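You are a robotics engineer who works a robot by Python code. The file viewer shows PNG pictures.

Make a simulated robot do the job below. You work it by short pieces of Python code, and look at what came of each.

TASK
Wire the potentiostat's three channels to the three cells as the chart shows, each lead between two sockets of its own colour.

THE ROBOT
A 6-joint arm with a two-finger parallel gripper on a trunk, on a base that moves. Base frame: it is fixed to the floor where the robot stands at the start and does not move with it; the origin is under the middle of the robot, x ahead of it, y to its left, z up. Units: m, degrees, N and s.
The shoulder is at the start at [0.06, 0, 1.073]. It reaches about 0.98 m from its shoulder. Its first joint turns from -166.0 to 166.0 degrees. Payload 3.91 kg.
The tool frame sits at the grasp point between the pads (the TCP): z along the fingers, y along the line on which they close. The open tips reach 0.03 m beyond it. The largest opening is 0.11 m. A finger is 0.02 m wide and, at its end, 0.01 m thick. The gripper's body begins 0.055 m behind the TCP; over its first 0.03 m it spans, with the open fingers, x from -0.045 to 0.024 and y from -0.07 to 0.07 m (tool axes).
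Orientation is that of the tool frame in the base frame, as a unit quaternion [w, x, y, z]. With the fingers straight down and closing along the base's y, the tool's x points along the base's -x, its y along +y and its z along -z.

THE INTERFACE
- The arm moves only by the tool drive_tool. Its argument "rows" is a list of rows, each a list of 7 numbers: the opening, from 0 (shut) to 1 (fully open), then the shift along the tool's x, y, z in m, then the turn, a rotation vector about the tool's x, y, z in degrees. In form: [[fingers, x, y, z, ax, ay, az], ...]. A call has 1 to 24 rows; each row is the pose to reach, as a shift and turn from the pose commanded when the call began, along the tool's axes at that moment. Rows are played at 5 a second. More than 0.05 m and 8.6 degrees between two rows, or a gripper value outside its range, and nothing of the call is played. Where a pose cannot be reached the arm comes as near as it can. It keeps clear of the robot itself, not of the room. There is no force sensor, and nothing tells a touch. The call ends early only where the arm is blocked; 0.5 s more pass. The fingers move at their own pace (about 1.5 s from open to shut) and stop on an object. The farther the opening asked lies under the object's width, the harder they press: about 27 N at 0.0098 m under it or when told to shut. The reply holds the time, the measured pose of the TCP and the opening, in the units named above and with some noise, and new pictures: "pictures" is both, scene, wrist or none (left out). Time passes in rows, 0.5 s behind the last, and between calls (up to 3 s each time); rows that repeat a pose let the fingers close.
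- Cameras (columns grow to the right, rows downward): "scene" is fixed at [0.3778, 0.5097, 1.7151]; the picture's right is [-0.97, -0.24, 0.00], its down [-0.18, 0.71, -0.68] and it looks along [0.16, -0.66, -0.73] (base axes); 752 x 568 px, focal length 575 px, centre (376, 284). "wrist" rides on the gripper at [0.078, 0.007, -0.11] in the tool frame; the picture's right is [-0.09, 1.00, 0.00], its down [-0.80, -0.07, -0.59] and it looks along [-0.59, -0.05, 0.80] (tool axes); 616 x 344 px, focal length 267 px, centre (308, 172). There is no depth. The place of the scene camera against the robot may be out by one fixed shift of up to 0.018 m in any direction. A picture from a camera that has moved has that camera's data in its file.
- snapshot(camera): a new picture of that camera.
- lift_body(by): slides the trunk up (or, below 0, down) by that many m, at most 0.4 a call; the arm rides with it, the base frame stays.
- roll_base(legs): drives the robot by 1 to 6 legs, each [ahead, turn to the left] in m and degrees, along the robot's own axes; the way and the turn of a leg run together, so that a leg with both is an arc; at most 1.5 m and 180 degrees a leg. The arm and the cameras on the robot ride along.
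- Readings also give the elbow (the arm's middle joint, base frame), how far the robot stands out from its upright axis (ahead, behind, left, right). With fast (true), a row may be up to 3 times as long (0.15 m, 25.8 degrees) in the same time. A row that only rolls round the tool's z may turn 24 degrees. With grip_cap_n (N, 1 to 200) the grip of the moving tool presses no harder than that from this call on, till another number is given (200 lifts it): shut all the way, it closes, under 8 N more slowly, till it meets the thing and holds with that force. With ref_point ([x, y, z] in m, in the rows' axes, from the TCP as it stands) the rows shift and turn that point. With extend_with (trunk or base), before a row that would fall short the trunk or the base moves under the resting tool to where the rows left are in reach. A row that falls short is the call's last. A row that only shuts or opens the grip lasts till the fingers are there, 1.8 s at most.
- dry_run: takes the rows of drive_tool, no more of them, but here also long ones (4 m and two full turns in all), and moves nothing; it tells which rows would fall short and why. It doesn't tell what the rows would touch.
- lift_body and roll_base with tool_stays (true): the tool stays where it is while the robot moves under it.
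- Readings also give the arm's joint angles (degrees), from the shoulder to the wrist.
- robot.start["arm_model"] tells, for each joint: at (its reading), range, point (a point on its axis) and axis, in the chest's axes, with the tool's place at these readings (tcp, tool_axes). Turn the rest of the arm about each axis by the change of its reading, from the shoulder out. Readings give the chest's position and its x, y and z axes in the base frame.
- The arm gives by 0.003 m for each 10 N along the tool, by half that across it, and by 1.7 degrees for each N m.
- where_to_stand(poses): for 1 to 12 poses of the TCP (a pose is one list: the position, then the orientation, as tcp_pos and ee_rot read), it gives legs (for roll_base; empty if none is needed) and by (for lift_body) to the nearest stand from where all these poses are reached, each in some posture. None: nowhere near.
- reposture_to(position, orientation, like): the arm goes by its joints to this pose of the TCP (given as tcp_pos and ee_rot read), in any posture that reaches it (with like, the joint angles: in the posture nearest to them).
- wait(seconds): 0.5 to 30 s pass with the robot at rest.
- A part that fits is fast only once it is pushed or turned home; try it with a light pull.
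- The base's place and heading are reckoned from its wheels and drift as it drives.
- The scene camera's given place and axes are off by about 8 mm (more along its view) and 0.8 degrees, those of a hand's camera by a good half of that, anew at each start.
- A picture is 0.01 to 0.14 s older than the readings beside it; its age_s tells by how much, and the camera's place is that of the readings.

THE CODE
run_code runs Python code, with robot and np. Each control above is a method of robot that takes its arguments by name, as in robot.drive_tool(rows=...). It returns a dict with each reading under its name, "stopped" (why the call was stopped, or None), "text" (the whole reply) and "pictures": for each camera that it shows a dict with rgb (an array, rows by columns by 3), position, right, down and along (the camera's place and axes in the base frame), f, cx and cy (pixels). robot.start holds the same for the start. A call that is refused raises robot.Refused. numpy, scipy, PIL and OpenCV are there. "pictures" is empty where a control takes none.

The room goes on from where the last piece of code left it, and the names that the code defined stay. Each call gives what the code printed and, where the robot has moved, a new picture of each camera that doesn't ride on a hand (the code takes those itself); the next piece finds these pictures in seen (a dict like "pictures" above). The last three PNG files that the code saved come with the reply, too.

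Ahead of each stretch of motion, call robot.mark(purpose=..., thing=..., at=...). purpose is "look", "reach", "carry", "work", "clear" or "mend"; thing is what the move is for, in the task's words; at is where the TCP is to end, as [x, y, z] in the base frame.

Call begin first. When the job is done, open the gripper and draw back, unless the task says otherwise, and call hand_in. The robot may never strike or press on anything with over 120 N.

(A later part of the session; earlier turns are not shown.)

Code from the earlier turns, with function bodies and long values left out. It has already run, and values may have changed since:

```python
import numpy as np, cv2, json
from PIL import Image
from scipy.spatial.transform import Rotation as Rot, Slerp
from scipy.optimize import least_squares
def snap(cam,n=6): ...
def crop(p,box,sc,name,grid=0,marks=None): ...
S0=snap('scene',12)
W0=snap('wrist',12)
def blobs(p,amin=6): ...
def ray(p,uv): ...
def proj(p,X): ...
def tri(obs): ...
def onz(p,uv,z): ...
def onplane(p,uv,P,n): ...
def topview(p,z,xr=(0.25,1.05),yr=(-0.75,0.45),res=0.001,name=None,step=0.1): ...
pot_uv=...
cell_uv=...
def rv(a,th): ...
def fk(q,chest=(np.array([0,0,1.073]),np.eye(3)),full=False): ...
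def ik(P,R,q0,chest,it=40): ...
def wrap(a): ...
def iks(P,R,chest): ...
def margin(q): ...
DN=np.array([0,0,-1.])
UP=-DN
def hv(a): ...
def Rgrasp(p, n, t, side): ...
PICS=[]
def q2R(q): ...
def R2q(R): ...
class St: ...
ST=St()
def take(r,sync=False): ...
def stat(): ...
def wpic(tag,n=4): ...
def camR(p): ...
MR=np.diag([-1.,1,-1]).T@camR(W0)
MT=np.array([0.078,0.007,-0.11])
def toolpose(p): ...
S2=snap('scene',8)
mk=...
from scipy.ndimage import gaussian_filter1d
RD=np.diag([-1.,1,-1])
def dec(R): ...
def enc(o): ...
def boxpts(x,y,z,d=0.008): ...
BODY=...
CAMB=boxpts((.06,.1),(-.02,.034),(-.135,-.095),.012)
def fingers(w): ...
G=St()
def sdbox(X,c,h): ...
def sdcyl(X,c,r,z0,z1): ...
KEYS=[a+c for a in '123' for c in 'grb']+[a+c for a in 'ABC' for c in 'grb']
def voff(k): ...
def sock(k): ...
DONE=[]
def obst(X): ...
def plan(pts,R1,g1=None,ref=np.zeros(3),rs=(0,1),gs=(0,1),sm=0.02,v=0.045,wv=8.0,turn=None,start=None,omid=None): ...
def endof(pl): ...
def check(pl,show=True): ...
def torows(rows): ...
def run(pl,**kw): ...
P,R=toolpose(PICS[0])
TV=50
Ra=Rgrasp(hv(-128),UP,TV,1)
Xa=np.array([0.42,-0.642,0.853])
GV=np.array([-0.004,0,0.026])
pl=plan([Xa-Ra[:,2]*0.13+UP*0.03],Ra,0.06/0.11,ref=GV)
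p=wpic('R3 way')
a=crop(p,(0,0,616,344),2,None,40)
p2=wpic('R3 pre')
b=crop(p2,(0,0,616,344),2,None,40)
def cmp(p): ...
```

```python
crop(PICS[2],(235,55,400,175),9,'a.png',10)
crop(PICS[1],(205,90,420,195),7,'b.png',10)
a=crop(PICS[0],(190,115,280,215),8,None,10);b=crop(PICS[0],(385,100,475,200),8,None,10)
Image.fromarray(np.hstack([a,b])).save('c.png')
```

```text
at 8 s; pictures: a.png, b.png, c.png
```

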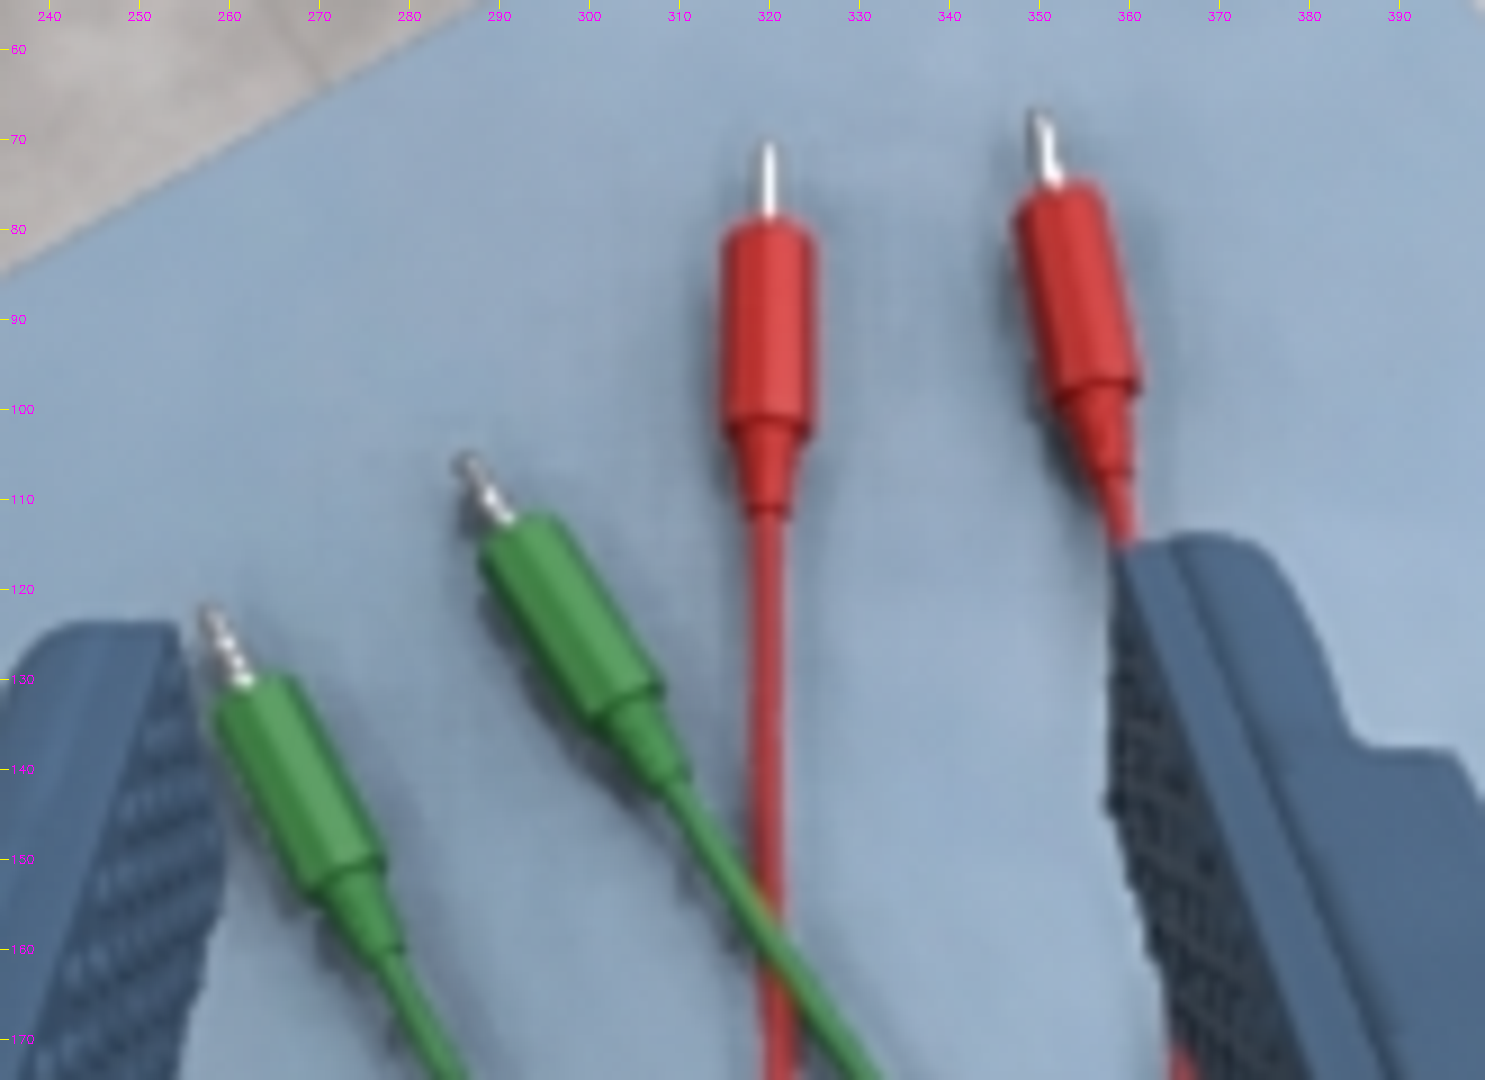

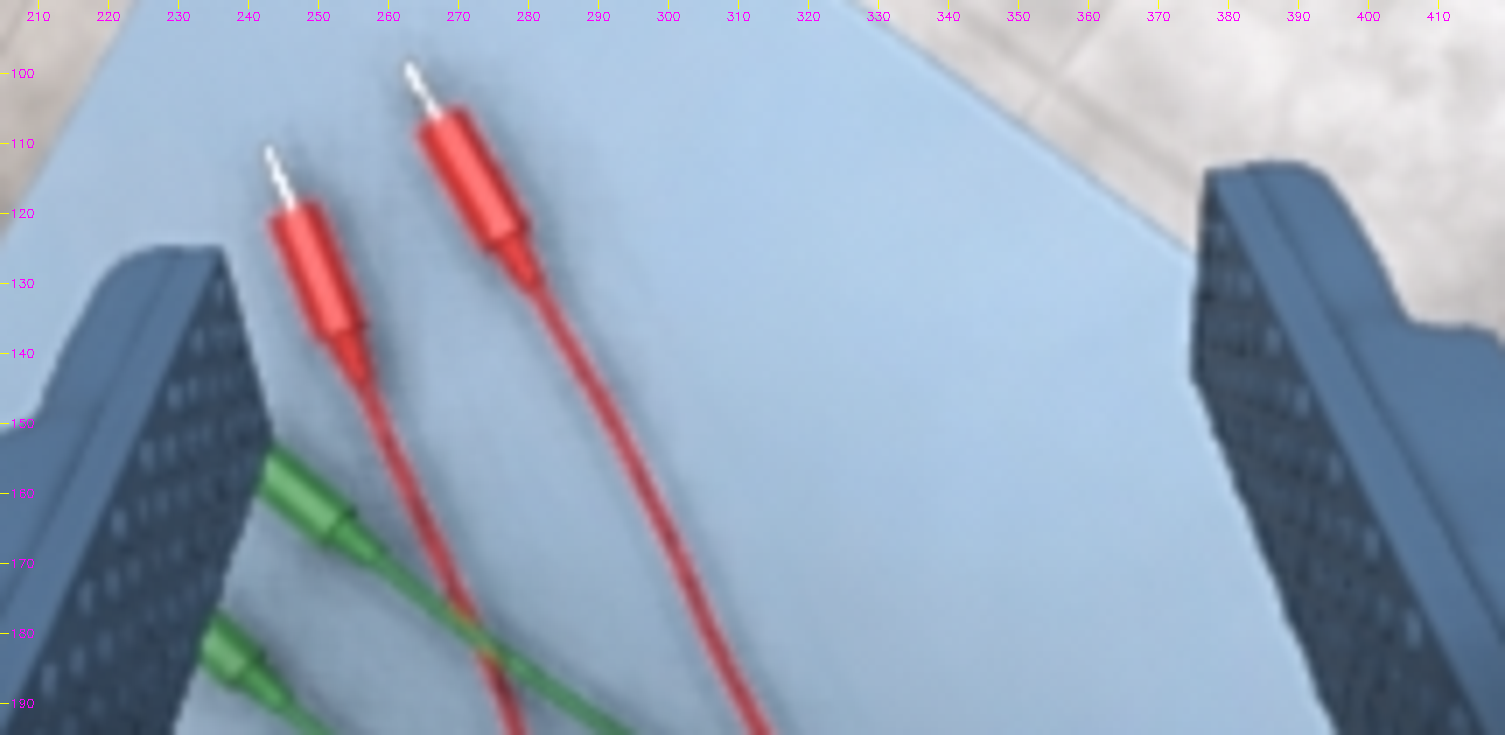

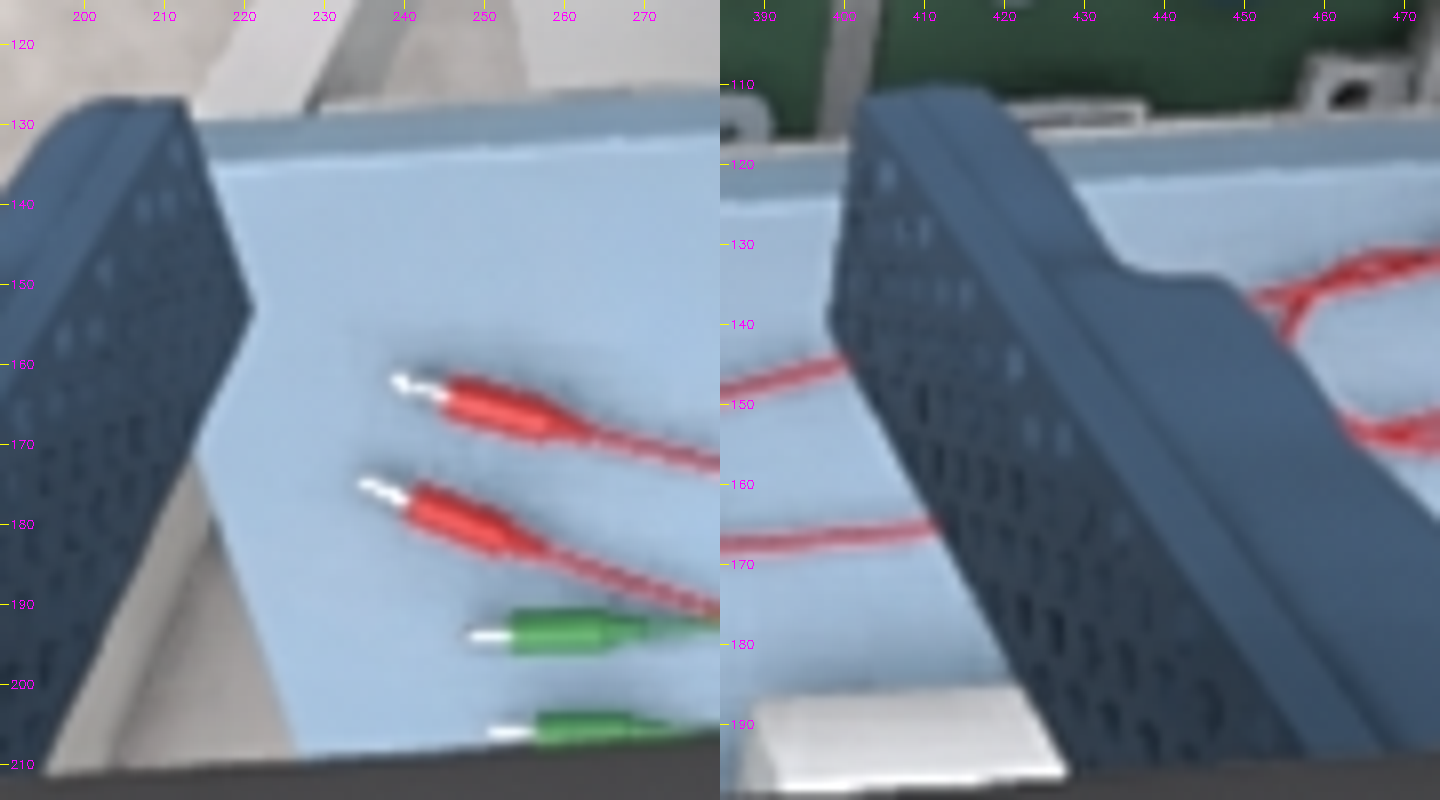

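```python
from scipy.spatial import ConvexHull
PL=St();PL.r=0.006;PL.L=0.028;PL.pin=0.0135;PL.boot=0.012
def chroma(rgb,c):
    R,Gc,B=[rgb[...,i] for i in range(3)];s=R+Gc+B+60
    return {'r':(R-(Gc+B)/2),'g':(Gc-(R+B)/2),'b':(B-Gc)+0.3*(Gc-R)}[c]/s
def hullsd(uv,XY):
    eq=ConvexHull(uv).equations;return (XY@eq[:,:2].T+eq[:,2]).max(-1)
A8=np.radians(22.5+45*np.arange(8));A16=np.radians(22.5*np.arange(16))
def plugparts(C,p,n,r=None,L=None):
    r=r or PL.r;L=L or PL.L;m=np.cross(p,n);m/=np.linalg.norm(m);n=np.cross(m,p)
    ring=lambda s,rr,A:C+p*s+rr*(np.cos(A)[:,None]*m+np.sin(A)[:,None]*n)
    ro=r/np.cos(np.pi/8)
    return [np.vstack([ring(L/2,ro,A8),ring(-L/2,ro,A8)]),np.vstack([ring(-L/2,.0042,A16),ring(-L/2-PL.boot,.0026,A16)]),np.vstack([ring(-L/2-PL.boot,.0017,A16),ring(-L/2-PL.boot-.012,.0017,A16)]),np.vstack([ring(L/2,.002,A16),ring(L/2+PL.pin,.002,A16)])]
def fitplug(cam,c,C0,a0,size=False,mask=None):
    im=chroma(cam['rgb'],c);z=C0[2];x=np.array([C0[0]*1e3,C0[1]*1e3,a0]+([PL.r*1e3,PL.L*1e3] if size else []),float)
    H,Wd=im.shape;YY,XX=np.mgrid[:H,:Wd];XY=np.stack([XX,YY],-1).astype(float)
    def parts(x): return plugparts(np.array([x[0]/1e3,x[1]/1e3,z]),hv(x[2]),UP,*((x[3]/1e3,x[4]/1e3) if size else ()))
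    sc=cam['f']/np.linalg.norm(C0-cam['position'])*1e-3
    for sg,pad in ((3*sc,8*sc),(1.5*sc,5*sc),(0.55,3*sc+1),(0.55,3*sc+1)):
        pp=parts(x);sel=hullsd(proj(cam,np.vstack(pp[:2])),XY)<pad
        if mask is not None: sel&=mask
        pts=XY[sel];v=im[sel]
        def res(x):
            sd=np.min([hullsd(proj(cam,q),pts) for q in parts(x)[:3]],0);al=1/(1+np.exp(np.clip(sd/max(sg*0.6,0.5),-30,30)))
            A=np.stack([al,np.ones_like(al)],1);k=np.linalg.lstsq(A,v,rcond=None)[0];return A@k-v
        o=least_squares(res,x,diff_step=None,x_scale=1.0,jac='3-point',max_nfev=25);x=o.x
    q=1-np.var(o.fun)/np.var(v)
    return np.array([x[0]/1e3,x[1]/1e3,z]),x[2],q,x[3:]
def overlay(cam,polys,box,sc,name=None,marks=None):
    a=crop(cam,box,sc,None,10 if sc>5 else 20,marks)
    for q in polys:
        uv=proj(cam,q);uv=uv[ConvexHull(uv).vertices]
        cv2.polylines(a,[np.round(((uv+0.5-box[:2])*sc-0.5)*16).astype(np.int32)],True,(255,255,0),1,cv2.LINE_AA,4)
    if name: Image.fromarray(a).save(name)
    return a
W0.update(P=np.array([0.1626,-0.4259,1.3049]),R=RD.copy(),CP=np.array([0.163,-0.4265,1.3052]),CR=RD.copy(),w=0.11,tag='W0',i=-1)
init={'R3a':('r',-128,{2:(320,91.7),1:(250,128.6),0:(247,179.3),-1:(232.5,146.7),'S':(471.7,181.7)}),
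'R3b':('r',-122,{2:(354.5,87.2),1:(272.2,115.2),0:(251.8,165.5),-1:(238.5,135.4),'S':(483.3,188.8)}),
'G3b':('g',-100,{2:(298,123.7),0:(259.7,193.4),-1:(241.3,160.4),'S':(453.6,182)}),
'G3a':('g',-100,{2:(268,142.2),-1:(242.3,172.2),'S':(438.7,178.3)}),
'R2a':('r',-100,{0:(371.5,168.2),-1:(333.7,150.3),'S':(442.7,248.7)}),
'R2b':('r',-90,{0:(367,152.7),-1:(331.2,137.2),'S':(460.8,249.6)}),
'R1a':('r',68,{0:(573,166.5),'S':(355.5,391)}),
'R1b':('r',65,{0:(585,150.4),-1:(490.3,157.2),'S':(373.8,402)}),
'G1a':('g',177,{-1:(513.7,174.0),'S':(324.5,437.3)}),'G1b':('g',177,{-1:(526.3,174.8),'S':(314.5,456.8)}),
'B1a':('b',180,{-1:(548.5,194.3),'S':(246,501.3)}),'B1b':('b',180,{-1:(561.8,193.5),'S':(236.5,525.5)})}
def getpic(i): return S0 if i=='S' else W0 if i==-1 else PICS[i]
OBS=[]
for k,(c,a,d) in init.items():
    for i,uv in d.items():
        cam=getpic(i);C,aa,q,sz=fitplug(cam,c,onz(cam,uv,0.852),a,size=True)
        uv2=proj(cam,C);print(k,i,C,round(aa,1),round(q,2),np.round(sz,1),np.round(uv2-uv,1));OBS.append((k,i,uv2,0.4))
```

```text
R3a 2 [ 0.408  -0.6358  0.852 ] -132.7 0.98 [ 5.4 23.9] [-0.1  0. ]
R3a 1 [ 0.4076 -0.6345  0.852 ] -131.7 0.96 [ 5.  23.7] [-0.2 -0.5]
R3a 0 [ 0.4068 -0.6314  0.852 ] -131.8 0.96 [ 5.1 24.5] [0.  0.2]
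R3a -1 [ 0.4087 -0.6321  0.852 ] -131.3 0.95 [ 5.1 23.6] [0.6 0.3]
R3a S [ 0.4256 -0.6504  0.852 ] -130.4 0.95 [ 5.4 24. ] [-0.3  0.3]
R3b 2 [ 0.3783 -0.6138  0.852 ] -124.0 0.98 [ 5.  24.4] [-0.5  0.7]
R3b 1 [ 0.3776 -0.6126  0.852 ] -123.2 0.96 [ 5.1 23.7] [-0.3 -0.2]
R3b 0 [ 0.3767 -0.61    0.852 ] -122.8 0.96 [ 5.  22.9] [-0.2  0.1]
R3b -1 [ 0.379  -0.6101  0.852 ] -122.7 0.95 [ 5.1 25.9] [0.6 0.3]
R3b S [ 0.3947 -0.629   0.852 ] -122.1 0.96 [ 5.5 23.4] [-0.2  0.4]
G3b 2 [ 0.4502 -0.624   0.852 ] -100.8 0.97 [ 5.2 24. ] [-0.3  0.2]
G3b 0 [ 0.4482 -0.6187  0.852 ] -101.9 0.94 [ 5.4 25.7] [0.3 0. ]
G3b -1 [ 0.4499 -0.6205  0.852 ] -101.4 0.95 [ 5.3 23.4] [0.5 0.2]
G3b S [ 0.4679 -0.6384  0.852 ] -101.1 0.96 [ 5.1 23.7] [-0.1  0.4]
G3a 2 [ 0.4867 -0.6301  0.852 ] -104.1 0.97 [ 5.5 23.8] [-0.3 -0.1]
G3a -1 [ 0.4861 -0.6263  0.852 ] -104.1 0.95 [ 5.4 23.6] [ 0.5 -0.1]
G3a S [ 0.5053 -0.6434  0.852 ] -102.9 0.97 [ 5.1 24.8] [0.1 0.6]
R2a 0 [ 0.4385 -0.3857  0.852 ] -101.9 0.96 [ 5.1 23.8] [-0.5 -0. ]
R2a -1 [ 0.4404 -0.3848  0.852 ] -102.6 0.95 [ 5.1 24.7] [0.7 0.1]
R2a S [ 0.4551 -0.3995  0.852 ] -102.1 0.97 [ 5.1 24.1] [-0.1  0.3]
R2b 0 [ 0.4008 -0.391   0.852 ] -89.3 0.97 [ 5.1 23.6] [-0.9  0.2]
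R2b -1 [ 0.4024 -0.3903  0.852 ] -90.5 0.93 [ 5.1 26.9] [ 0.4 -0.1]
R2b S [ 0.4165 -0.4051  0.852 ] -89.3 0.97 [ 5.2 22.8] [-0.2  0.7]
R1a 0 [ 0.5286 -0.0059  0.852 ] 67.0 0.97 [ 4.6 22.4] [-1.   0.1]
R1a S [ 0.5431 -0.0074  0.852 ] 67.7 0.97 [ 5.3 23.4] [-0.1  0.8]
R1b 0 [0.4938 0.0053 0.852 ] 62.1 0.97 [ 4.6 22.5] [-0.1  0.2]
R1b -1 [0.4959 0.0068 0.852 ] 62.3 0.97 [ 4.5 18.6] [0.1 0.1]
R1b S [0.5066 0.0034 0.852 ] 62.8 0.97 [ 5.2 23.2] [ 0.3 -0.5]
G1a -1 [0.5545 0.0847 0.852 ] 169.3 0.95 [ 5.1 18.8] [ 0.2 -0.4]
G1a S [0.568  0.0879 0.852 ] 172.5 0.98 [ 4.9 23.1] [ 0.8 -0.1]
G1b -1 [0.5605 0.1194 0.852 ] 169.7 0.93 [ 5.  19.8] [ 0.3 -0.4]
G1b S [0.5734 0.1243 0.852 ] 172.2 0.98 [ 4.9 22. ] [ 0.8 -0.1]
B1a -1 [0.639  0.2083 0.852 ] 181.0 0.97 [ 5.2 19.8] [0.  0.2]
B1a S [0.6547 0.2187 0.852 ] 182.7 0.98 [ 5.2 24.5] [-1.3 -0.1]
B1b -1 [0.6371 0.2436 0.852 ] 180.5 0.97 [ 4.9 18.4] [ 0.2 -0.4]
B1b S [0.6529 0.2552 0.852 ] 182.7 0.98 [ 5.2 24.4] [-0.4 -0.2]
at 8 s; pictures: none, as the robot has not moved
```

```python
PL.r=0.0052;PL.L=0.024;PL.boot=0.011;PL.pin=0.012
def proj(p,X):
    d=np.asarray(X)-p['position']; z=d@p['along'];x=(d@p['right'])/z;y=(d@p['down'])/z;r2=x*x+y*y
    k=p.get('k1',0.);s=np.ones_like(r2)
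    if k:
        for _ in range(12): s=s-(s+k*r2*s**3-1)/np.maximum(1+3*k*r2*s*s,0.2)
    return np.stack([p['cx']-0.5+p['f']*x*s,p['cy']-0.5+p['f']*y*s],-1)
def ray(p,uv):
    x=(uv[0]+0.5-p['cx'])/p['f'];y=(uv[1]+0.5-p['cy'])/p['f'];s=1+p.get('k1',0.)*(x*x+y*y)
    d=p['along']+p['right']*x*s+p['down']*y*s
    return np.array(p['position'],float),d/np.linalg.norm(d)
FOBS=[(0.11,[(212.5,126.8),(221.5,153.3),(402.2,111.2),(397.8,139.5)]),(0.0809,[(236.2,124.8),(243.6,151.5),(376.8,113.7),(374.5,143)]),(0.06,[(254.2,123.7),(259.8,150.5),(358.3,115),(357.3,144)])]
for k,uv in {**pot_uv,**cell_uv}.items(): OBS.append((k,'S',np.array(uv),0.3))
for k,uv in {'Cb':(357.11,193.49),'Cr':(369.62,194.38),'Cg':(382.17,195.12)}.items(): OBS.append((k,-1,np.array(uv),0.4))
for k,uv in {'Ab':(527.69,210.75),'Ar':(543.91,210.26),'Ag':(560.72,209.38)}.items(): OBS.append((k,0,np.array(uv),0.5))
for i,uv in {1:(254.5,36.6),2:(363,12.6),'S':(518.3,179)}.items(): OBS.append(('corner',i,np.array(uv),1.0))
K=St();K.mt=np.zeros(3);K.mr=np.zeros(3);K.f=266.9;K.k1=0.;K.st=np.zeros(3);K.sr=np.zeros(3);K.sf=574.7;K.sk=0.;K.d={};K.pts={};K.zp=0.852;K.fg=np.zeros(2);G.pang=G.ang
def mkcam(P,R,f,k1,cx,cy,rgb=None): return dict(position=P,right=R[:,0],down=R[:,1],along=R[:,2],f=f,k1=k1,cx=cx,cy=cy,rgb=rgb)
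def rvm(v):
    t=np.linalg.norm(v);return np.eye(3) if t<1e-12 else rv(v/t,t)
def tcam(rgb=None): return mkcam(MT+K.mt,rvm(K.mr)@MR,K.f,K.k1,308.,172.,rgb)
def pose0(p):
    if 'pose0' not in p:
        P,R=toolpose(p);p['pose0']=((P+p['P'])/2,Rot.from_matrix([R,p['R'],p['CR']]).mean().as_matrix())
    return p['pose0']
def ppose(p):
    P,R=pose0(p);d=K.d.get(p['i'],np.zeros(6));return P+d[:3],rvm(d[3:])@R
def wcam(p):
    P,R=ppose(p);return mkcam(P+R@(MT+K.mt),R@rvm(K.mr)@MR,K.f,K.k1,308.,172.,p['rgb'])
SR0=camR(S0)
def scam(p=None): return mkcam(S0['position']+K.st,rvm(K.sr)@SR0,K.sf,K.sk,376.,284.,(p or S0)['rgb'])
def sock(k): return (G.pot+hv(G.pang+90)*voff(k)) if k[0] in '123' else (G.cell+hv(G.ang+90)*voff(k))
def BA(verbose=True):
    ids=sorted({i for k,i,_,_ in OBS if i!='S'});names=sorted({k for k,_,_,_ in OBS if k not in KEYS})
    for k in names:
        if k not in K.pts:
            _,i,uv,_=[o for o in OBS if o[0]==k][0];K.pts[k]=onz(scam() if i=='S' else wcam(getpic(i)),uv,K.zp)[:2]
    def pack(): return np.r_[K.mt*1e3,K.mr*1e3,K.f,K.k1*1e3,K.st*1e3,K.sr*1e3,K.sf,K.sk*1e3,K.zp*1e3,K.fg*1e3,G.pot*1e3,G.cell*1e3,G.ang*10,G.pang*10,G.pitch*1e4,G.gp*1e4,np.concatenate([K.d.get(i,np.zeros(6)) for i in ids])*1e3,np.concatenate([K.pts[k] for k in names])*1e3]
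    def unpack(x):
        y=x/1e3;K.mt=y[:3];K.mr=y[3:6];K.f=x[6];K.k1=y[7];K.st=y[8:11];K.sr=y[11:14];K.sf=x[14];K.sk=y[15];K.zp=y[16];K.fg=y[17:19];G.pot=y[19:22];G.cell=y[22:25];G.ang=x[25]/10;G.pang=x[26]/10;G.pitch=x[27]/1e4;G.gp=x[28]/1e4;j=29
        for i in ids: K.d[i]=y[j:j+6];j+=6
        for k in names: K.pts[k]=y[j:j+2];j+=2
    grp={i:[o for o in OBS if o[1]==i] for i in ids+['S']}
    def res(x,det=False):
        unpack(x);r=[];D={}
        X={k:sock(k) for k in KEYS};X.update({k:np.r_[K.pts[k],K.zp-(PL.r if k=='corner' else 0)] for k in names})
        for i,os_ in grp.items():
            cam=scam() if i=='S' else wcam(getpic(i));e=proj(cam,np.array([X[o[0]] for o in os_]))-np.array([o[2] for o in os_]);D[i]={o[0]:np.round(v,1).tolist() for o,v in zip(os_,e)};r.append((e/np.array([o[3] for o in os_])[:,None]).ravel())
        tc=tcam()
        for w,uv in FOBS:
            e=proj(tc,np.array([[sx*(.01+K.fg[0]),sy*(w/2+K.fg[1]),.03] for sy in(-1,1) for sx in (1,-1)]))-uv;D[w]=np.round(e,1).tolist();r.append(e.ravel()/0.6)
        r+=[K.mt/.004,K.mr/.008,[(K.f-266.9)/2,K.k1/.1,(K.sf-574.7)/4,K.sk/.1,(G.ang-G.pang)/0.5,((G.pot-G.cell)@hv(G.ang+90))/0.004],K.st/.015,K.sr/.014,K.fg/.0007]
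        for i in ids: r.append(K.d[i]/(np.array([.003,.003,.0007,.0015,.0015,.004]) if i==-1 else np.array([.0006]*3+[.0012]*3)))
        return D if det else np.concatenate(r)
    o=least_squares(res,pack(),loss='soft_l1',f_scale=2,max_nfev=30);D=res(o.x,True);G.zt=K.zp-PL.r
    sd=np.sqrt(np.diag(np.linalg.inv(o.jac.T@o.jac)))
    print('cost %.1f n %d'%(o.cost,len(o.fun)),'mt',K.mt*1e3,'+-',sd[:3],'mr',np.degrees(K.mr),'f',round(K.f,1),'k1',round(K.k1,4),'fg',K.fg*1e3)
    print('scene',K.st*1e3,np.degrees(K.sr),round(K.sf,1),round(K.sk,4),'zp %.4f+-%.1f'%(K.zp,sd[16]),'pot',G.pot,sd[19:22],'cell',G.cell,sd[22:25],'ang %.2f %.2f pitch %.2f %.2f'%(G.ang,G.pang,G.pitch*1e3,G.gp*1e3))
    if verbose:
        for i,d in D.items(): print(i,np.round(K.d[i]*1e3,1) if i in K.d else '',d)
    return D
BA();print(K.pts)
```

```text
code13:7: RuntimeWarning: overflow encountered in power
  for _ in range(12): s=s-(s+k*r2*s**3-1)/np.maximum(1+3*k*r2*s*s,0.2)
code13:7: RuntimeWarning: overflow encountered in multiply
  for _ in range(12): s=s-(s+k*r2*s**3-1)/np.maximum(1+3*k*r2*s*s,0.2)
code13:7: RuntimeWarning: invalid value encountered in add
  for _ in range(12): s=s-(s+k*r2*s**3-1)/np.maximum(1+3*k*r2*s*s,0.2)
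cost 13.0 n 194 mt [-0.9822 -0.1253 -2.0801] +- [1.1191 0.537  1.4201] mr [-0.0234 -0.2301 -0.1614] f 265.1 k1 0.0058 fg [-0.5099  0.5346]
scene [ -2.9829   5.5145 -12.6427] [-0.1415 -0.0848 -0.6517] 573.8 -0.0194 zp 0.8531+-1.6 pot [ 0.7918 -0.2062  0.981 ] [3.3036 3.2296 3.4524] cell [ 0.5932 -0.1708  0.8822] [1.849  2.346  1.8245] ang -10.01 -9.94 pitch 34.18 125.84
-1 [-2.4 -1.1  0.   1.  -0.1 -1.6] {'R3a': [0.1, -0.1], 'R3b': [-0.1, -0.1], 'G3b': [0.2, 0.1], 'G3a': [0.1, 0.1], 'R2a': [-0.4, -0.1], 'R2b': [-0.3, 0.0], 'R1b': [-0.2, -0.3], 'G1a': [0.2, 0.2], 'G1b': [0.3, 0.0], 'B1a': [0.1, 0.1], 'B1b': [-0.2, 0.2], 'Cb': [0.1, -0.1], 'Cr': [0.1, -0.1], 'Cg': [-0.0, -0.1]}
0 [-0.1  0.  -0.1 -0.4  0.3  0. ] {'R3a': [-0.1, -0.1], 'R3b': [0.2, 0.0], 'G3b': [-0.4, 0.1], 'R2a': [0.2, 0.0], 'R2b': [0.2, -0.0], 'R1a': [-0.1, -0.0], 'R1b': [-0.1, -0.1], 'Ab': [-0.3, 0.1], 'Ar': [0.2, -0.2], 'Ag': [0.1, -0.1]}
1 [ 0.3 -0.1  0.  -0.1 -0.3  0.2] {'R3a': [0.0, 0.0], 'R3b': [-0.1, 0.0], 'corner': [-0.8, 0.5]}
2 [-0.2  0.1  0.   0.   0.1 -0.1] {'R3a': [-0.1, 0.1], 'R3b': [-0.0, -0.0], 'G3b': [0.1, 0.0], 'G3a': [0.0, -0.0], 'corner': [0.7, -0.2]}
S  {'R3a': [0.1, -0.1], 'R3b': [0.0, 0.0], 'G3b': [-0.1, 0.1], 'G3a': [0.0, -0.1], 'R2a': [-0.1, 0.1], 'R2b': [0.0, 0.0], 'R1a': [-0.0, 0.1], 'R1b': [-0.2, 0.2], 'G1a': [0.1, -0.1], 'G1b': [-0.0, -0.2], 'B1a': [0.0, -0.0], 'B1b': [0.1, 0.2], '1g': [0.1, 0.0], '1r': [0.0, -0.0], '1b': [-0.0, 0.1], '2g': [-0.1, 0.0], '2r': [0.0, -0.1], '2b': [-0.1, 0.1], '3g': [0.1, 0.1], '3r': [-0.0, 0.0], '3b': [0.1, -0.1], 'Ag': [0.1, -0.0], 'Ar': [-0.0, -0.0], 'Ab': [-0.1, -0.0], 'Bg': [0.1, 0.1], 'Br': [-0.1, -0.1], 'Bb': [0.0, 0.0], 'Cg': [-0.0, -0.0], 'Cr': [-0.0, -0.1], 'Cb': [-0.0, -0.0], 'corner': [0.2, 0.2]}
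0.11  [[-0.1, -0.1], [-0.2, 0.2], [-0.1, 0.4], [0.4, 0.8]]
0.0809  [[0.3, -0.0], [0.2, 0.4], [-0.3, -0.1], [-0.1, -0.9]]
0.06  [[-0.3, -0.3], [0.3, 0.1], [-0.1, 0.0], [0.1, -0.6]]
{'B1a': array([0.6455, 0.2224]), 'B1b': array([0.6439, 0.2583]), 'G1a': array([0.5588, 0.095 ]), 'G1b': array([0.5646, 0.1307]), 'G3a': array([ 0.4889, -0.6276]), 'G3b': array([ 0.4522, -0.6214]), 'R1a': array([0.5331, 0.0019]), 'R1b': array([0.4975, 0.0132]), 'R2a': array([ 0.442 , -0.3846]), 'R2b': array([ 0.4037, -0.39  ]), 'R3a': array([ 0.4099, -0.6334]), 'R3b': array([ 0.3798, -0.6115]), 'corner': array([ 0.3001, -0.6777])}
at 8 s; pictures: none, as the robot has not moved
```

```python
def gref(t,side,h=0.0045,s=0.003):
    t=np.radians(t);pt=np.array([side*np.cos(t),0,np.sin(t)]);nt=np.array([side*np.sin(t),0,-np.cos(t)])
    return np.array([-side*0.0095,0,0.03])+h*nt+s*pt,pt,nt
GV,PV,NV=gref(TV,1);print(GV)
def resync(p): ST.CP=ppose(p)[0].copy()
resync(PICS[2])
C,a,q,_=fitplug(wcam(PICS[2]),'r',np.r_[K.pts['R3a'],K.zp],-132);print(C,a,q)
Ra=Rgrasp(hv(a),UP,TV,1)
pl=plan([C+UP*0.022-hv(a)*0.008],Ra,0.026/0.11,ref=GV,v=0.035,gs=(0,0.7));check(pl)
robot.mark(purpose='reach',thing='red lead plug',at=(C-Ra@GV).tolist())
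run(pl);p=wpic('R3 near');cmp(p)
cam=wcam(p)
overlay(cam,plugparts(C,hv(a),UP),(220,80,420,210),7,'a.png')
crop(p,(0,0,616,344),2,'b.png',40);
```

```text
[-0.0041  0.      0.0294]
[ 0.4098 -0.6334  0.8531] -132.5766371464092 0.9714454209333238
rows 5 turn 0 margin 47 err 0.0000 min|j6| 62 dq [2, 2, 0, 1, 2, 2] qend [43, 41, 84, -59, 62, -66] close: {'f:table': 22}
t 9.1 P [ 0.4308 -0.6106  0.8986] dP mm [2.1 2.3 1.4] dR [0.24 0.27 0.17] w 0.0266 q [ 42.5  41.   84.1 -58.9  62.1 -66.3] chest z 0.9349 stopped None
R3 near cam-based minus cmd mm [1.81 1.53 0.78] [0.1  0.27 0.28] reading-cmd [2.12 2.26 1.4 ] [0.24 0.27 0.17]
at 9 s; pictures: scene, a.png, b.png
```

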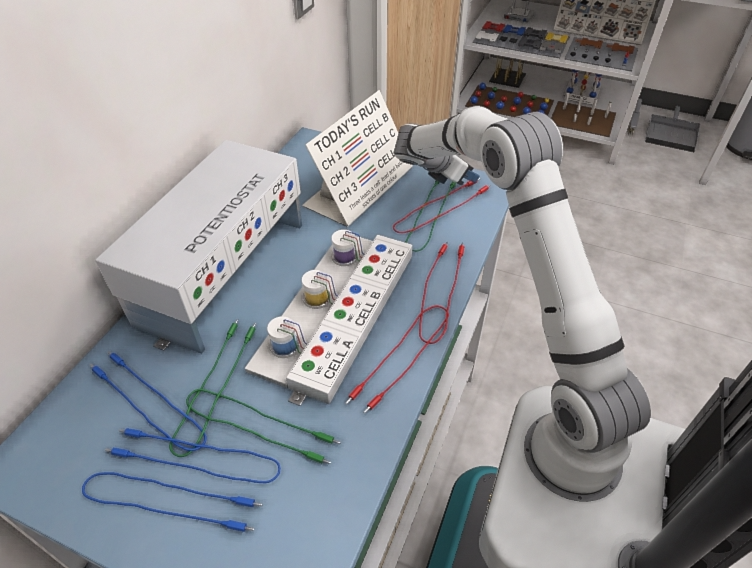

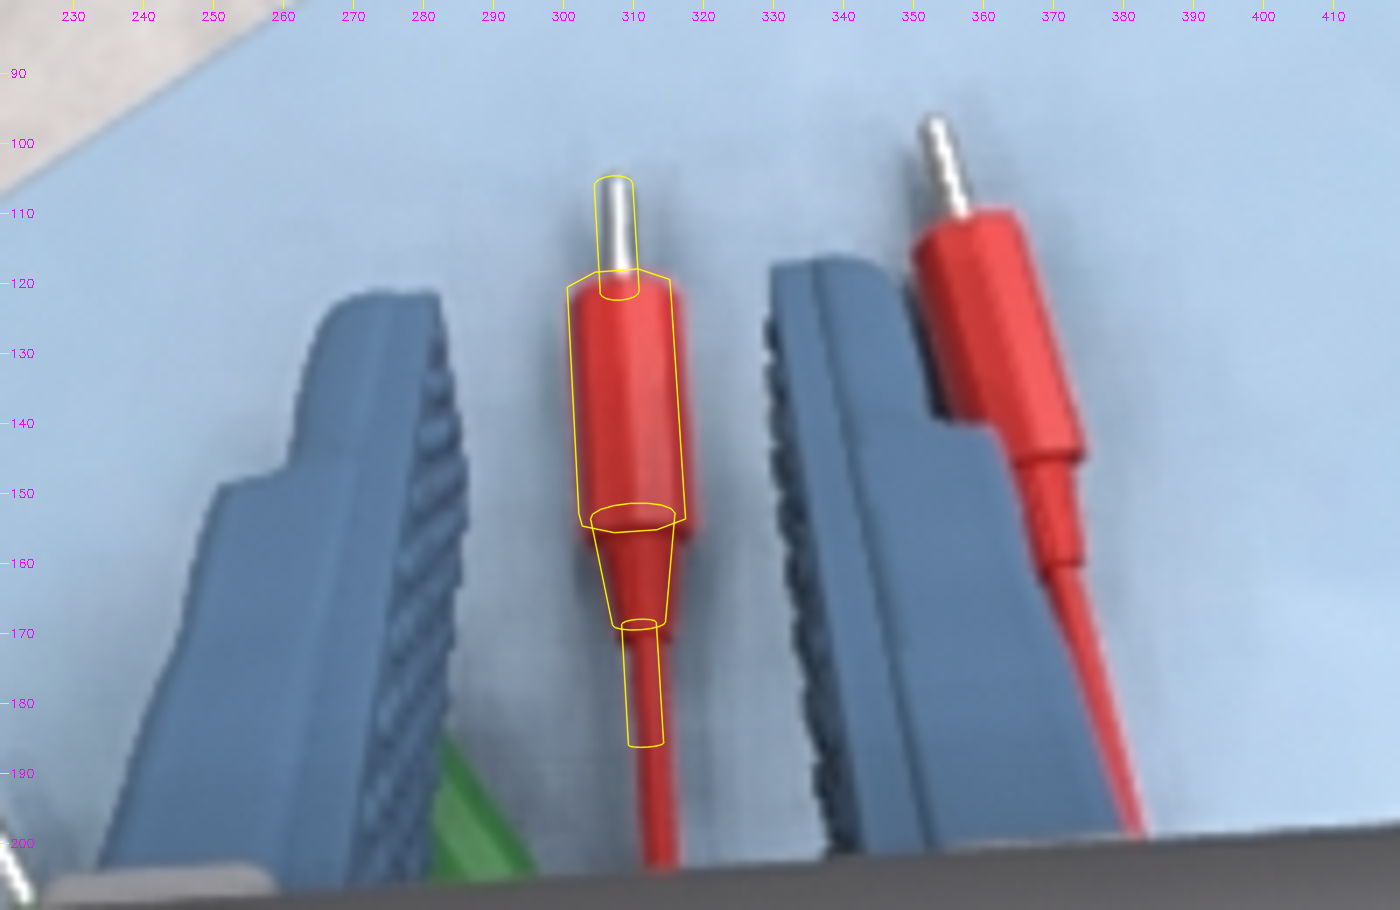

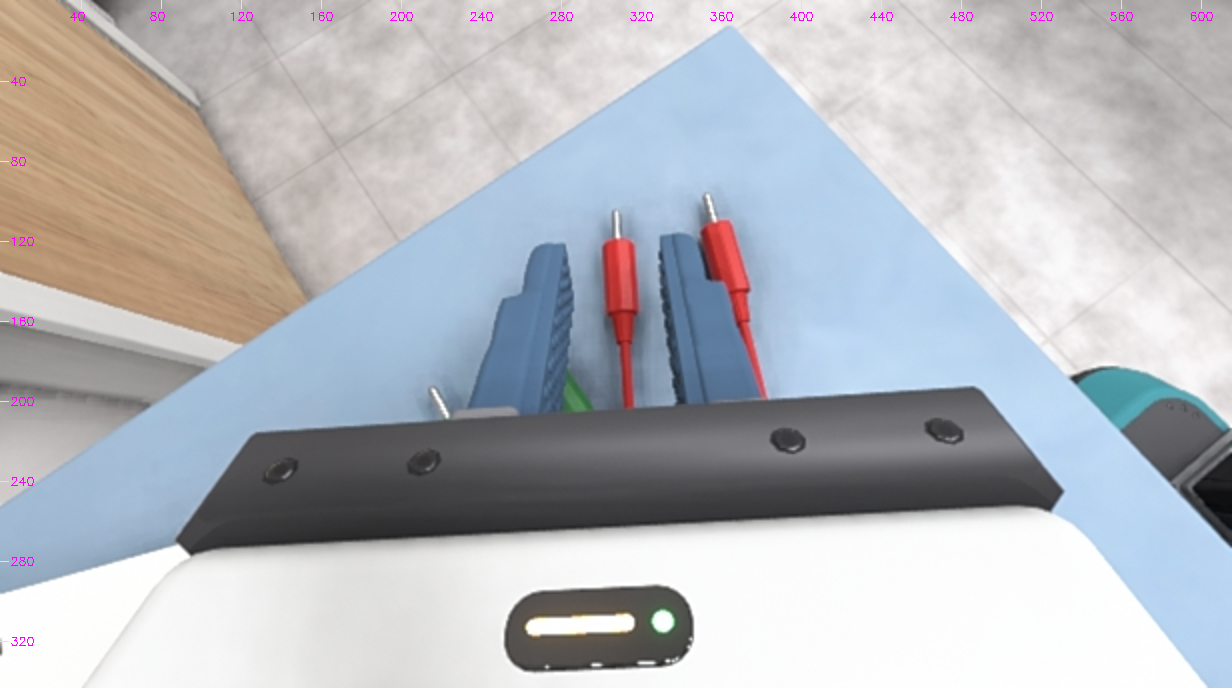

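```python
def addplug(k,p,c,C0,a0,sig=0.3,size=False,mask=None):
    cam=wcam(p);C,a,q,sz=fitplug(cam,c,C0,a0,size=size,mask=mask);OBS.append((k,p['i'],proj(cam,C),sig));print(k,p['i'],C,round(a,1),round(q,3),sz);return C,a
PL.boot=0.011
C,a=addplug('R3a',p,'r',C,a,size=True)
FOBS.append((0.0263,[(282.3,121.3),(286,148.5),(329.7,117.5),(330,145.5)]))
OBS.append(('corner',3,np.array([365,12.3]),1.0))
BA(False);print(K.d[3]*1e3,K.d[2]*1e3,K.pts['R3a'])
C,a,q,sz=fitplug(wcam(p),'r',np.r_[K.pts['R3a'],K.zp],a,size=True);print(C,a,sz)
overlay(wcam(p),plugparts(C,hv(a),UP,sz[0]/1e3,sz[1]/1e3),(270,95,350,185),12,'a.png');
```

```text
R3a 3 [ 0.4104 -0.6319  0.8531] -132.4 0.965 [ 5.476  25.0785]
cost 14.9 n 212 mt [-0.1712 -0.446  -2.7438] +- [0.8999 0.4394 1.0987] mr [-0.1216 -0.3394 -0.2364] f 265.9 k1 0.0038 fg [-0.4945  0.6616]
scene [ -2.5976   4.9322 -12.2562] [-0.1168 -0.0881 -0.6595] 574.1 -0.022 zp 0.8538+-1.4 pot [ 0.7917 -0.2061  0.9815] [3.2467 3.102  3.333 ] cell [ 0.5934 -0.1705  0.8829] [1.8098 2.1558 1.5873] ang -10.03 -9.96 pitch 34.12 125.65
[-0.1875 -0.4114  0.1881 -0.0901  0.0639 -0.0122] [-0.092   0.3984 -0.0638  0.205   0.0884 -0.1703] [ 0.4103 -0.6322]
[ 0.4103 -0.6322  0.8538] -132.46432626448902 [ 5.4737 25.0436]
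at 9 s; pictures: a.png
```

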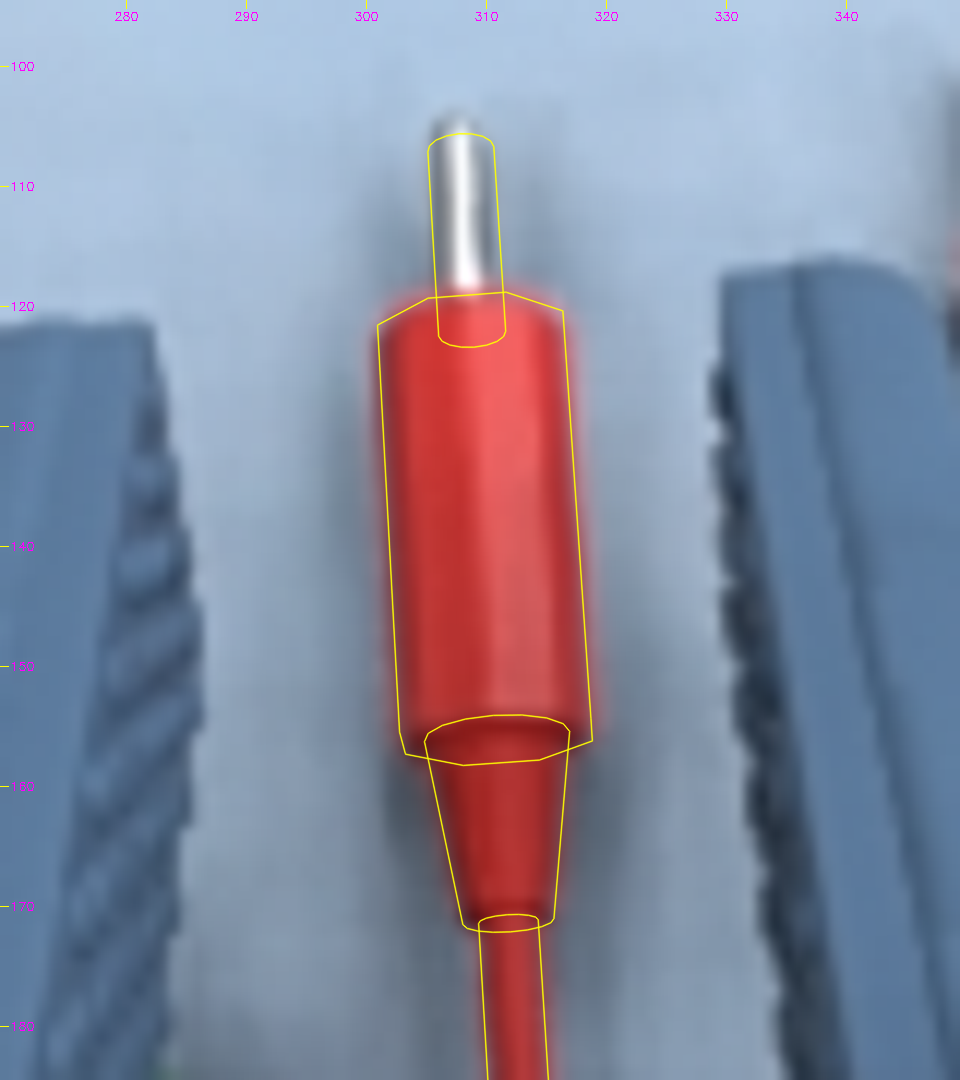

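```python
PL.r=0.0054;PL.L=0.025;PL.boot=0.010;PL.pin=0.013
resync(p)
Ra=Rgrasp(hv(a),UP,TV,1)
pl=plan([C-UP*0.0003],Ra,ref=GV,v=0.012);check(pl)
rows=pl['rows']+[(pl['rows'][-1][0],Ra,0.0)]
run(rows);p=wpic('R3 grip');cmp(p)
def tplug(ref,pt,nt): return plugparts(ref,pt,nt)
overlay(tcam(p['rgb']),plugparts(GV,PV,NV),(250,80,370,210),8,'a.png');
```

```text
rows 4 turn 0 margin 53 err 0.0000 min|j6| 60 dq [0, 1, 0, 1, 1, 1] qend [43, 43, 84, -60, 60, -64] close: {'f:table': 0}
t 10.8 P [ 0.4247 -0.6168  0.8775] dP mm [1.  0.7 1.9] dR [-0.1   0.    0.25] w 0.0101 q [ 43.3  42.8  84.7 -60.4  60.3 -64.2] chest z 0.9349 stopped None
R3 grip cam-based minus cmd mm [-0.4   0.92  1.76] [0.04 0.04 0.17] reading-cmd [0.99 0.69 1.92] [-0.1   0.    0.25]
at 11 s; pictures: scene, a.png
```

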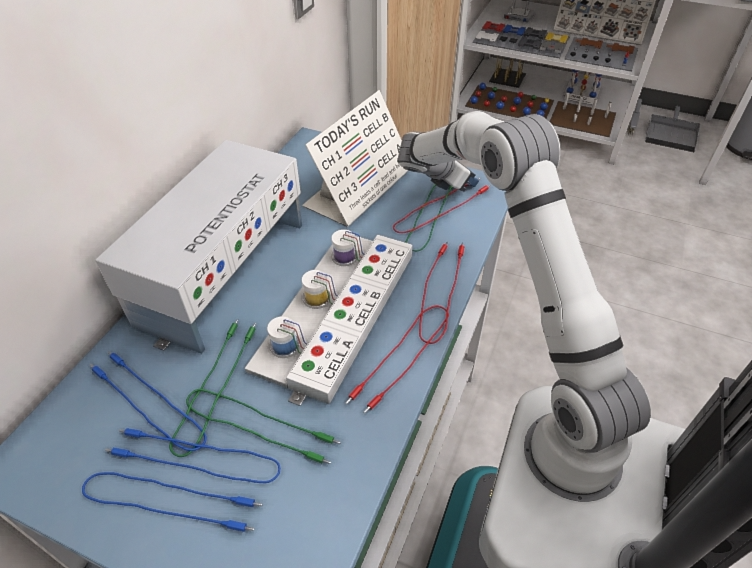

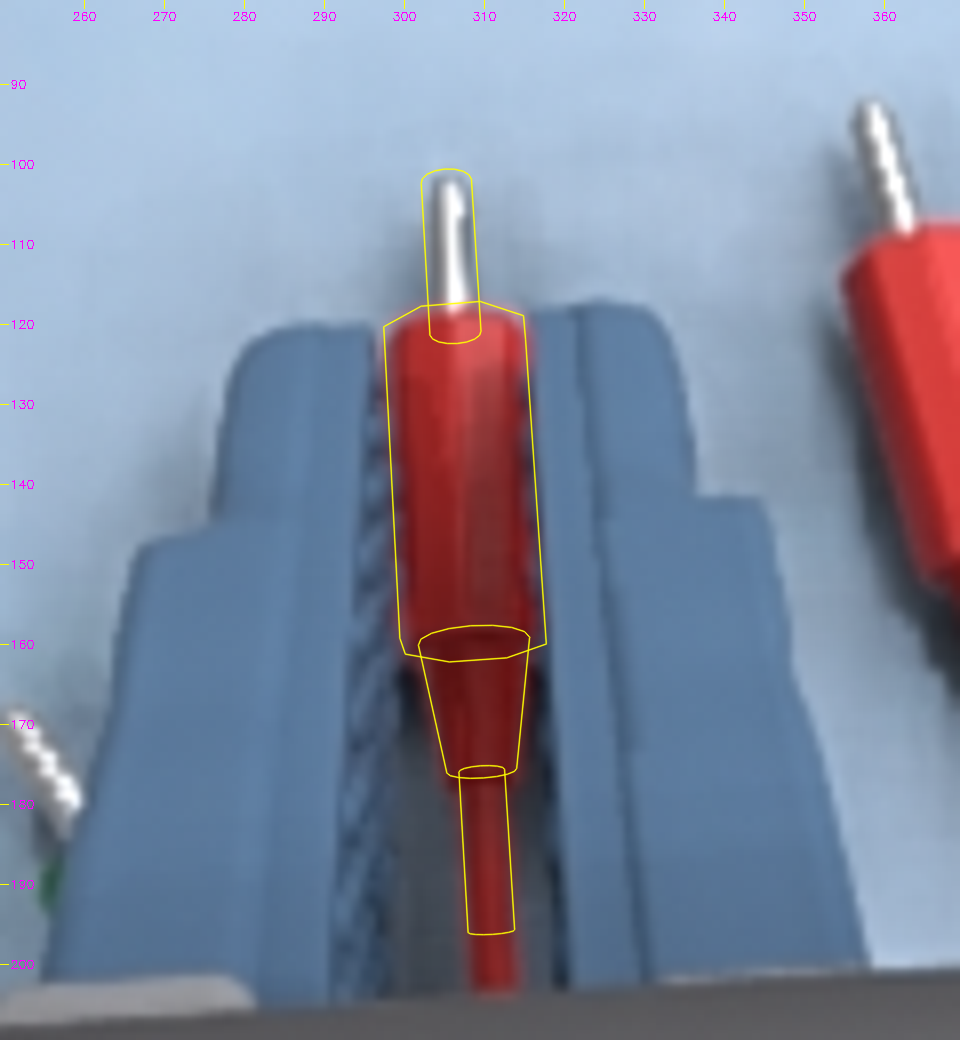

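```python
def tipref(ref,pt): return ref+pt*(PL.L/2+PL.pin)
TIP=tipref(GV,PV)
def Rins(b,t=TV): return Rgrasp(DN,hv(b+180),t,1)
S=sock('Cr');print(S)
here=ST.CP+ST.CR@TIP
for db in (-15,0,15):
    pl=plan([here+UP*0.09+np.array([0.01,0.03,0]),S+np.array([-0.04,-0.06,0.09]),S+UP*0.05-hv(G.ang)*0.01],Rins(G.ang+db),ref=TIP,rs=(0.08,0.95),sm=0.03);check(pl)
    pl2=plan([S-UP*0.013],Rins(G.ang+db),ref=TIP,start=endof(pl),v=0.02);check(pl2)
    if db==0: print(np.round(pl['Q']))
```

```text
[ 0.5715 -0.2942  0.8829]
rows 17 turn 0 margin 18 err 0.0000 min|j6| 15 dq [3, 5, 5, 14, 6, 6] qend [30, -1, 129, 36, 15, -45] close: {'f:table': 21}
rows 5 turn 0 margin 14 err 0.0000 min|j6| 8 dq [0, 2, 1, 15, 2, 15] qend [29, 7, 133, 80, 8, -90] close: {'f:panel': 3}
rows 16 turn 0 margin 20 err 0.0000 min|j6| 27 dq [3, 5, 6, 15, 4, 7] qend [36, 1, 127, 53, 27, -77] close: {'f:table': 21}
rows 5 turn 0 margin 17 err 0.0000 min|j6| 22 dq [0, 2, 1, 6, 2, 6] qend [35, 8, 130, 74, 22, -100] close: {'f:panel': 3}
[[ 43.  41.  85. -59.  62. -66.]
 [ 42.  36.  85. -55.  62. -68.]
 [ 42.  31.  87. -48.  61. -68.]
 [ 42.  27.  89. -42.  58. -66.]
 [ 41.  24.  92. -36.  56. -64.]
 [ 41.  21.  94. -30.  53. -62.]
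 [ 41.  18.  97. -24.  51. -61.]
 [ 41.  15.  99. -17.  48. -60.]
 [ 42.  13. 102. -10.  45. -60.]
 [ 42.  10. 105.  -2.  43. -61.]
 [ 42.   8. 108.   6.  41. -62.]
 [ 42.   6. 111.  15.  39. -63.]
 [ 42.   3. 115.  25.  37. -66.]
 [ 41.   2. 119.  36.  34. -70.]
 [ 38.   1. 125.  51.  30. -77.]
 [ 36.   1. 127.  53.  27. -77.]]
rows 15 turn 0 margin 24 err 0.0000 min|j6| 40 dq [3, 5, 6, 12, 3, 6] qend [40, 5, 123, 54, 40, -93] close: {'f:table': 21}
rows 5 turn 0 margin 21 err 0.0000 min|j6| 34 dq [0, 2, 1, 3, 2, 4] qend [39, 12, 126, 66, 34, -107] close: {'f:panel': 3}
at 11 s; pictures: none, as the robot has not moved
```

```python
RI=Rins(G.ang)
pl=plan([here+UP*0.09+np.array([0.01,0.03,0]),S+np.array([-0.04,-0.06,0.09]),S+UP*0.05-hv(G.ang)*0.01],RI,ref=TIP,rs=(0.08,0.95),sm=0.03)
robot.mark(purpose='carry',thing='red lead plug to cell C red socket',at=(S-UP*0.013-RI@TIP).tolist())
run(pl);p=wpic('Cr pre');cmp(p)
cam=wcam(p)
crop(p,(0,0,616,344),2.4,'a.png',40,[proj(cam,sock(k)) for k in KEYS if (sock(k)-cam['position'])@cam['along']>0.05])
overlay(tcam(p['rgb']),plugparts(GV,PV,NV),(220,30,400,180),7,'b.png');
```

```text
t 14.5 P [ 0.5386 -0.2882  0.9765] dP mm [-1.3  0.4 -1.8] dR [-0.02  0.33 -0.24] w 0.0101 q [ 35.2   1.2 127.1  52.3  26.7 -76.5] chest z 0.9349 stopped None
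Cr pre cam-based minus cmd mm [-0.13  1.77 -1.93] [-0.07  0.27 -0.2 ] reading-cmd [-1.31  0.44 -1.81] [-0.02  0.33 -0.24]
at 15 s; pictures: scene, a.png, b.png
```

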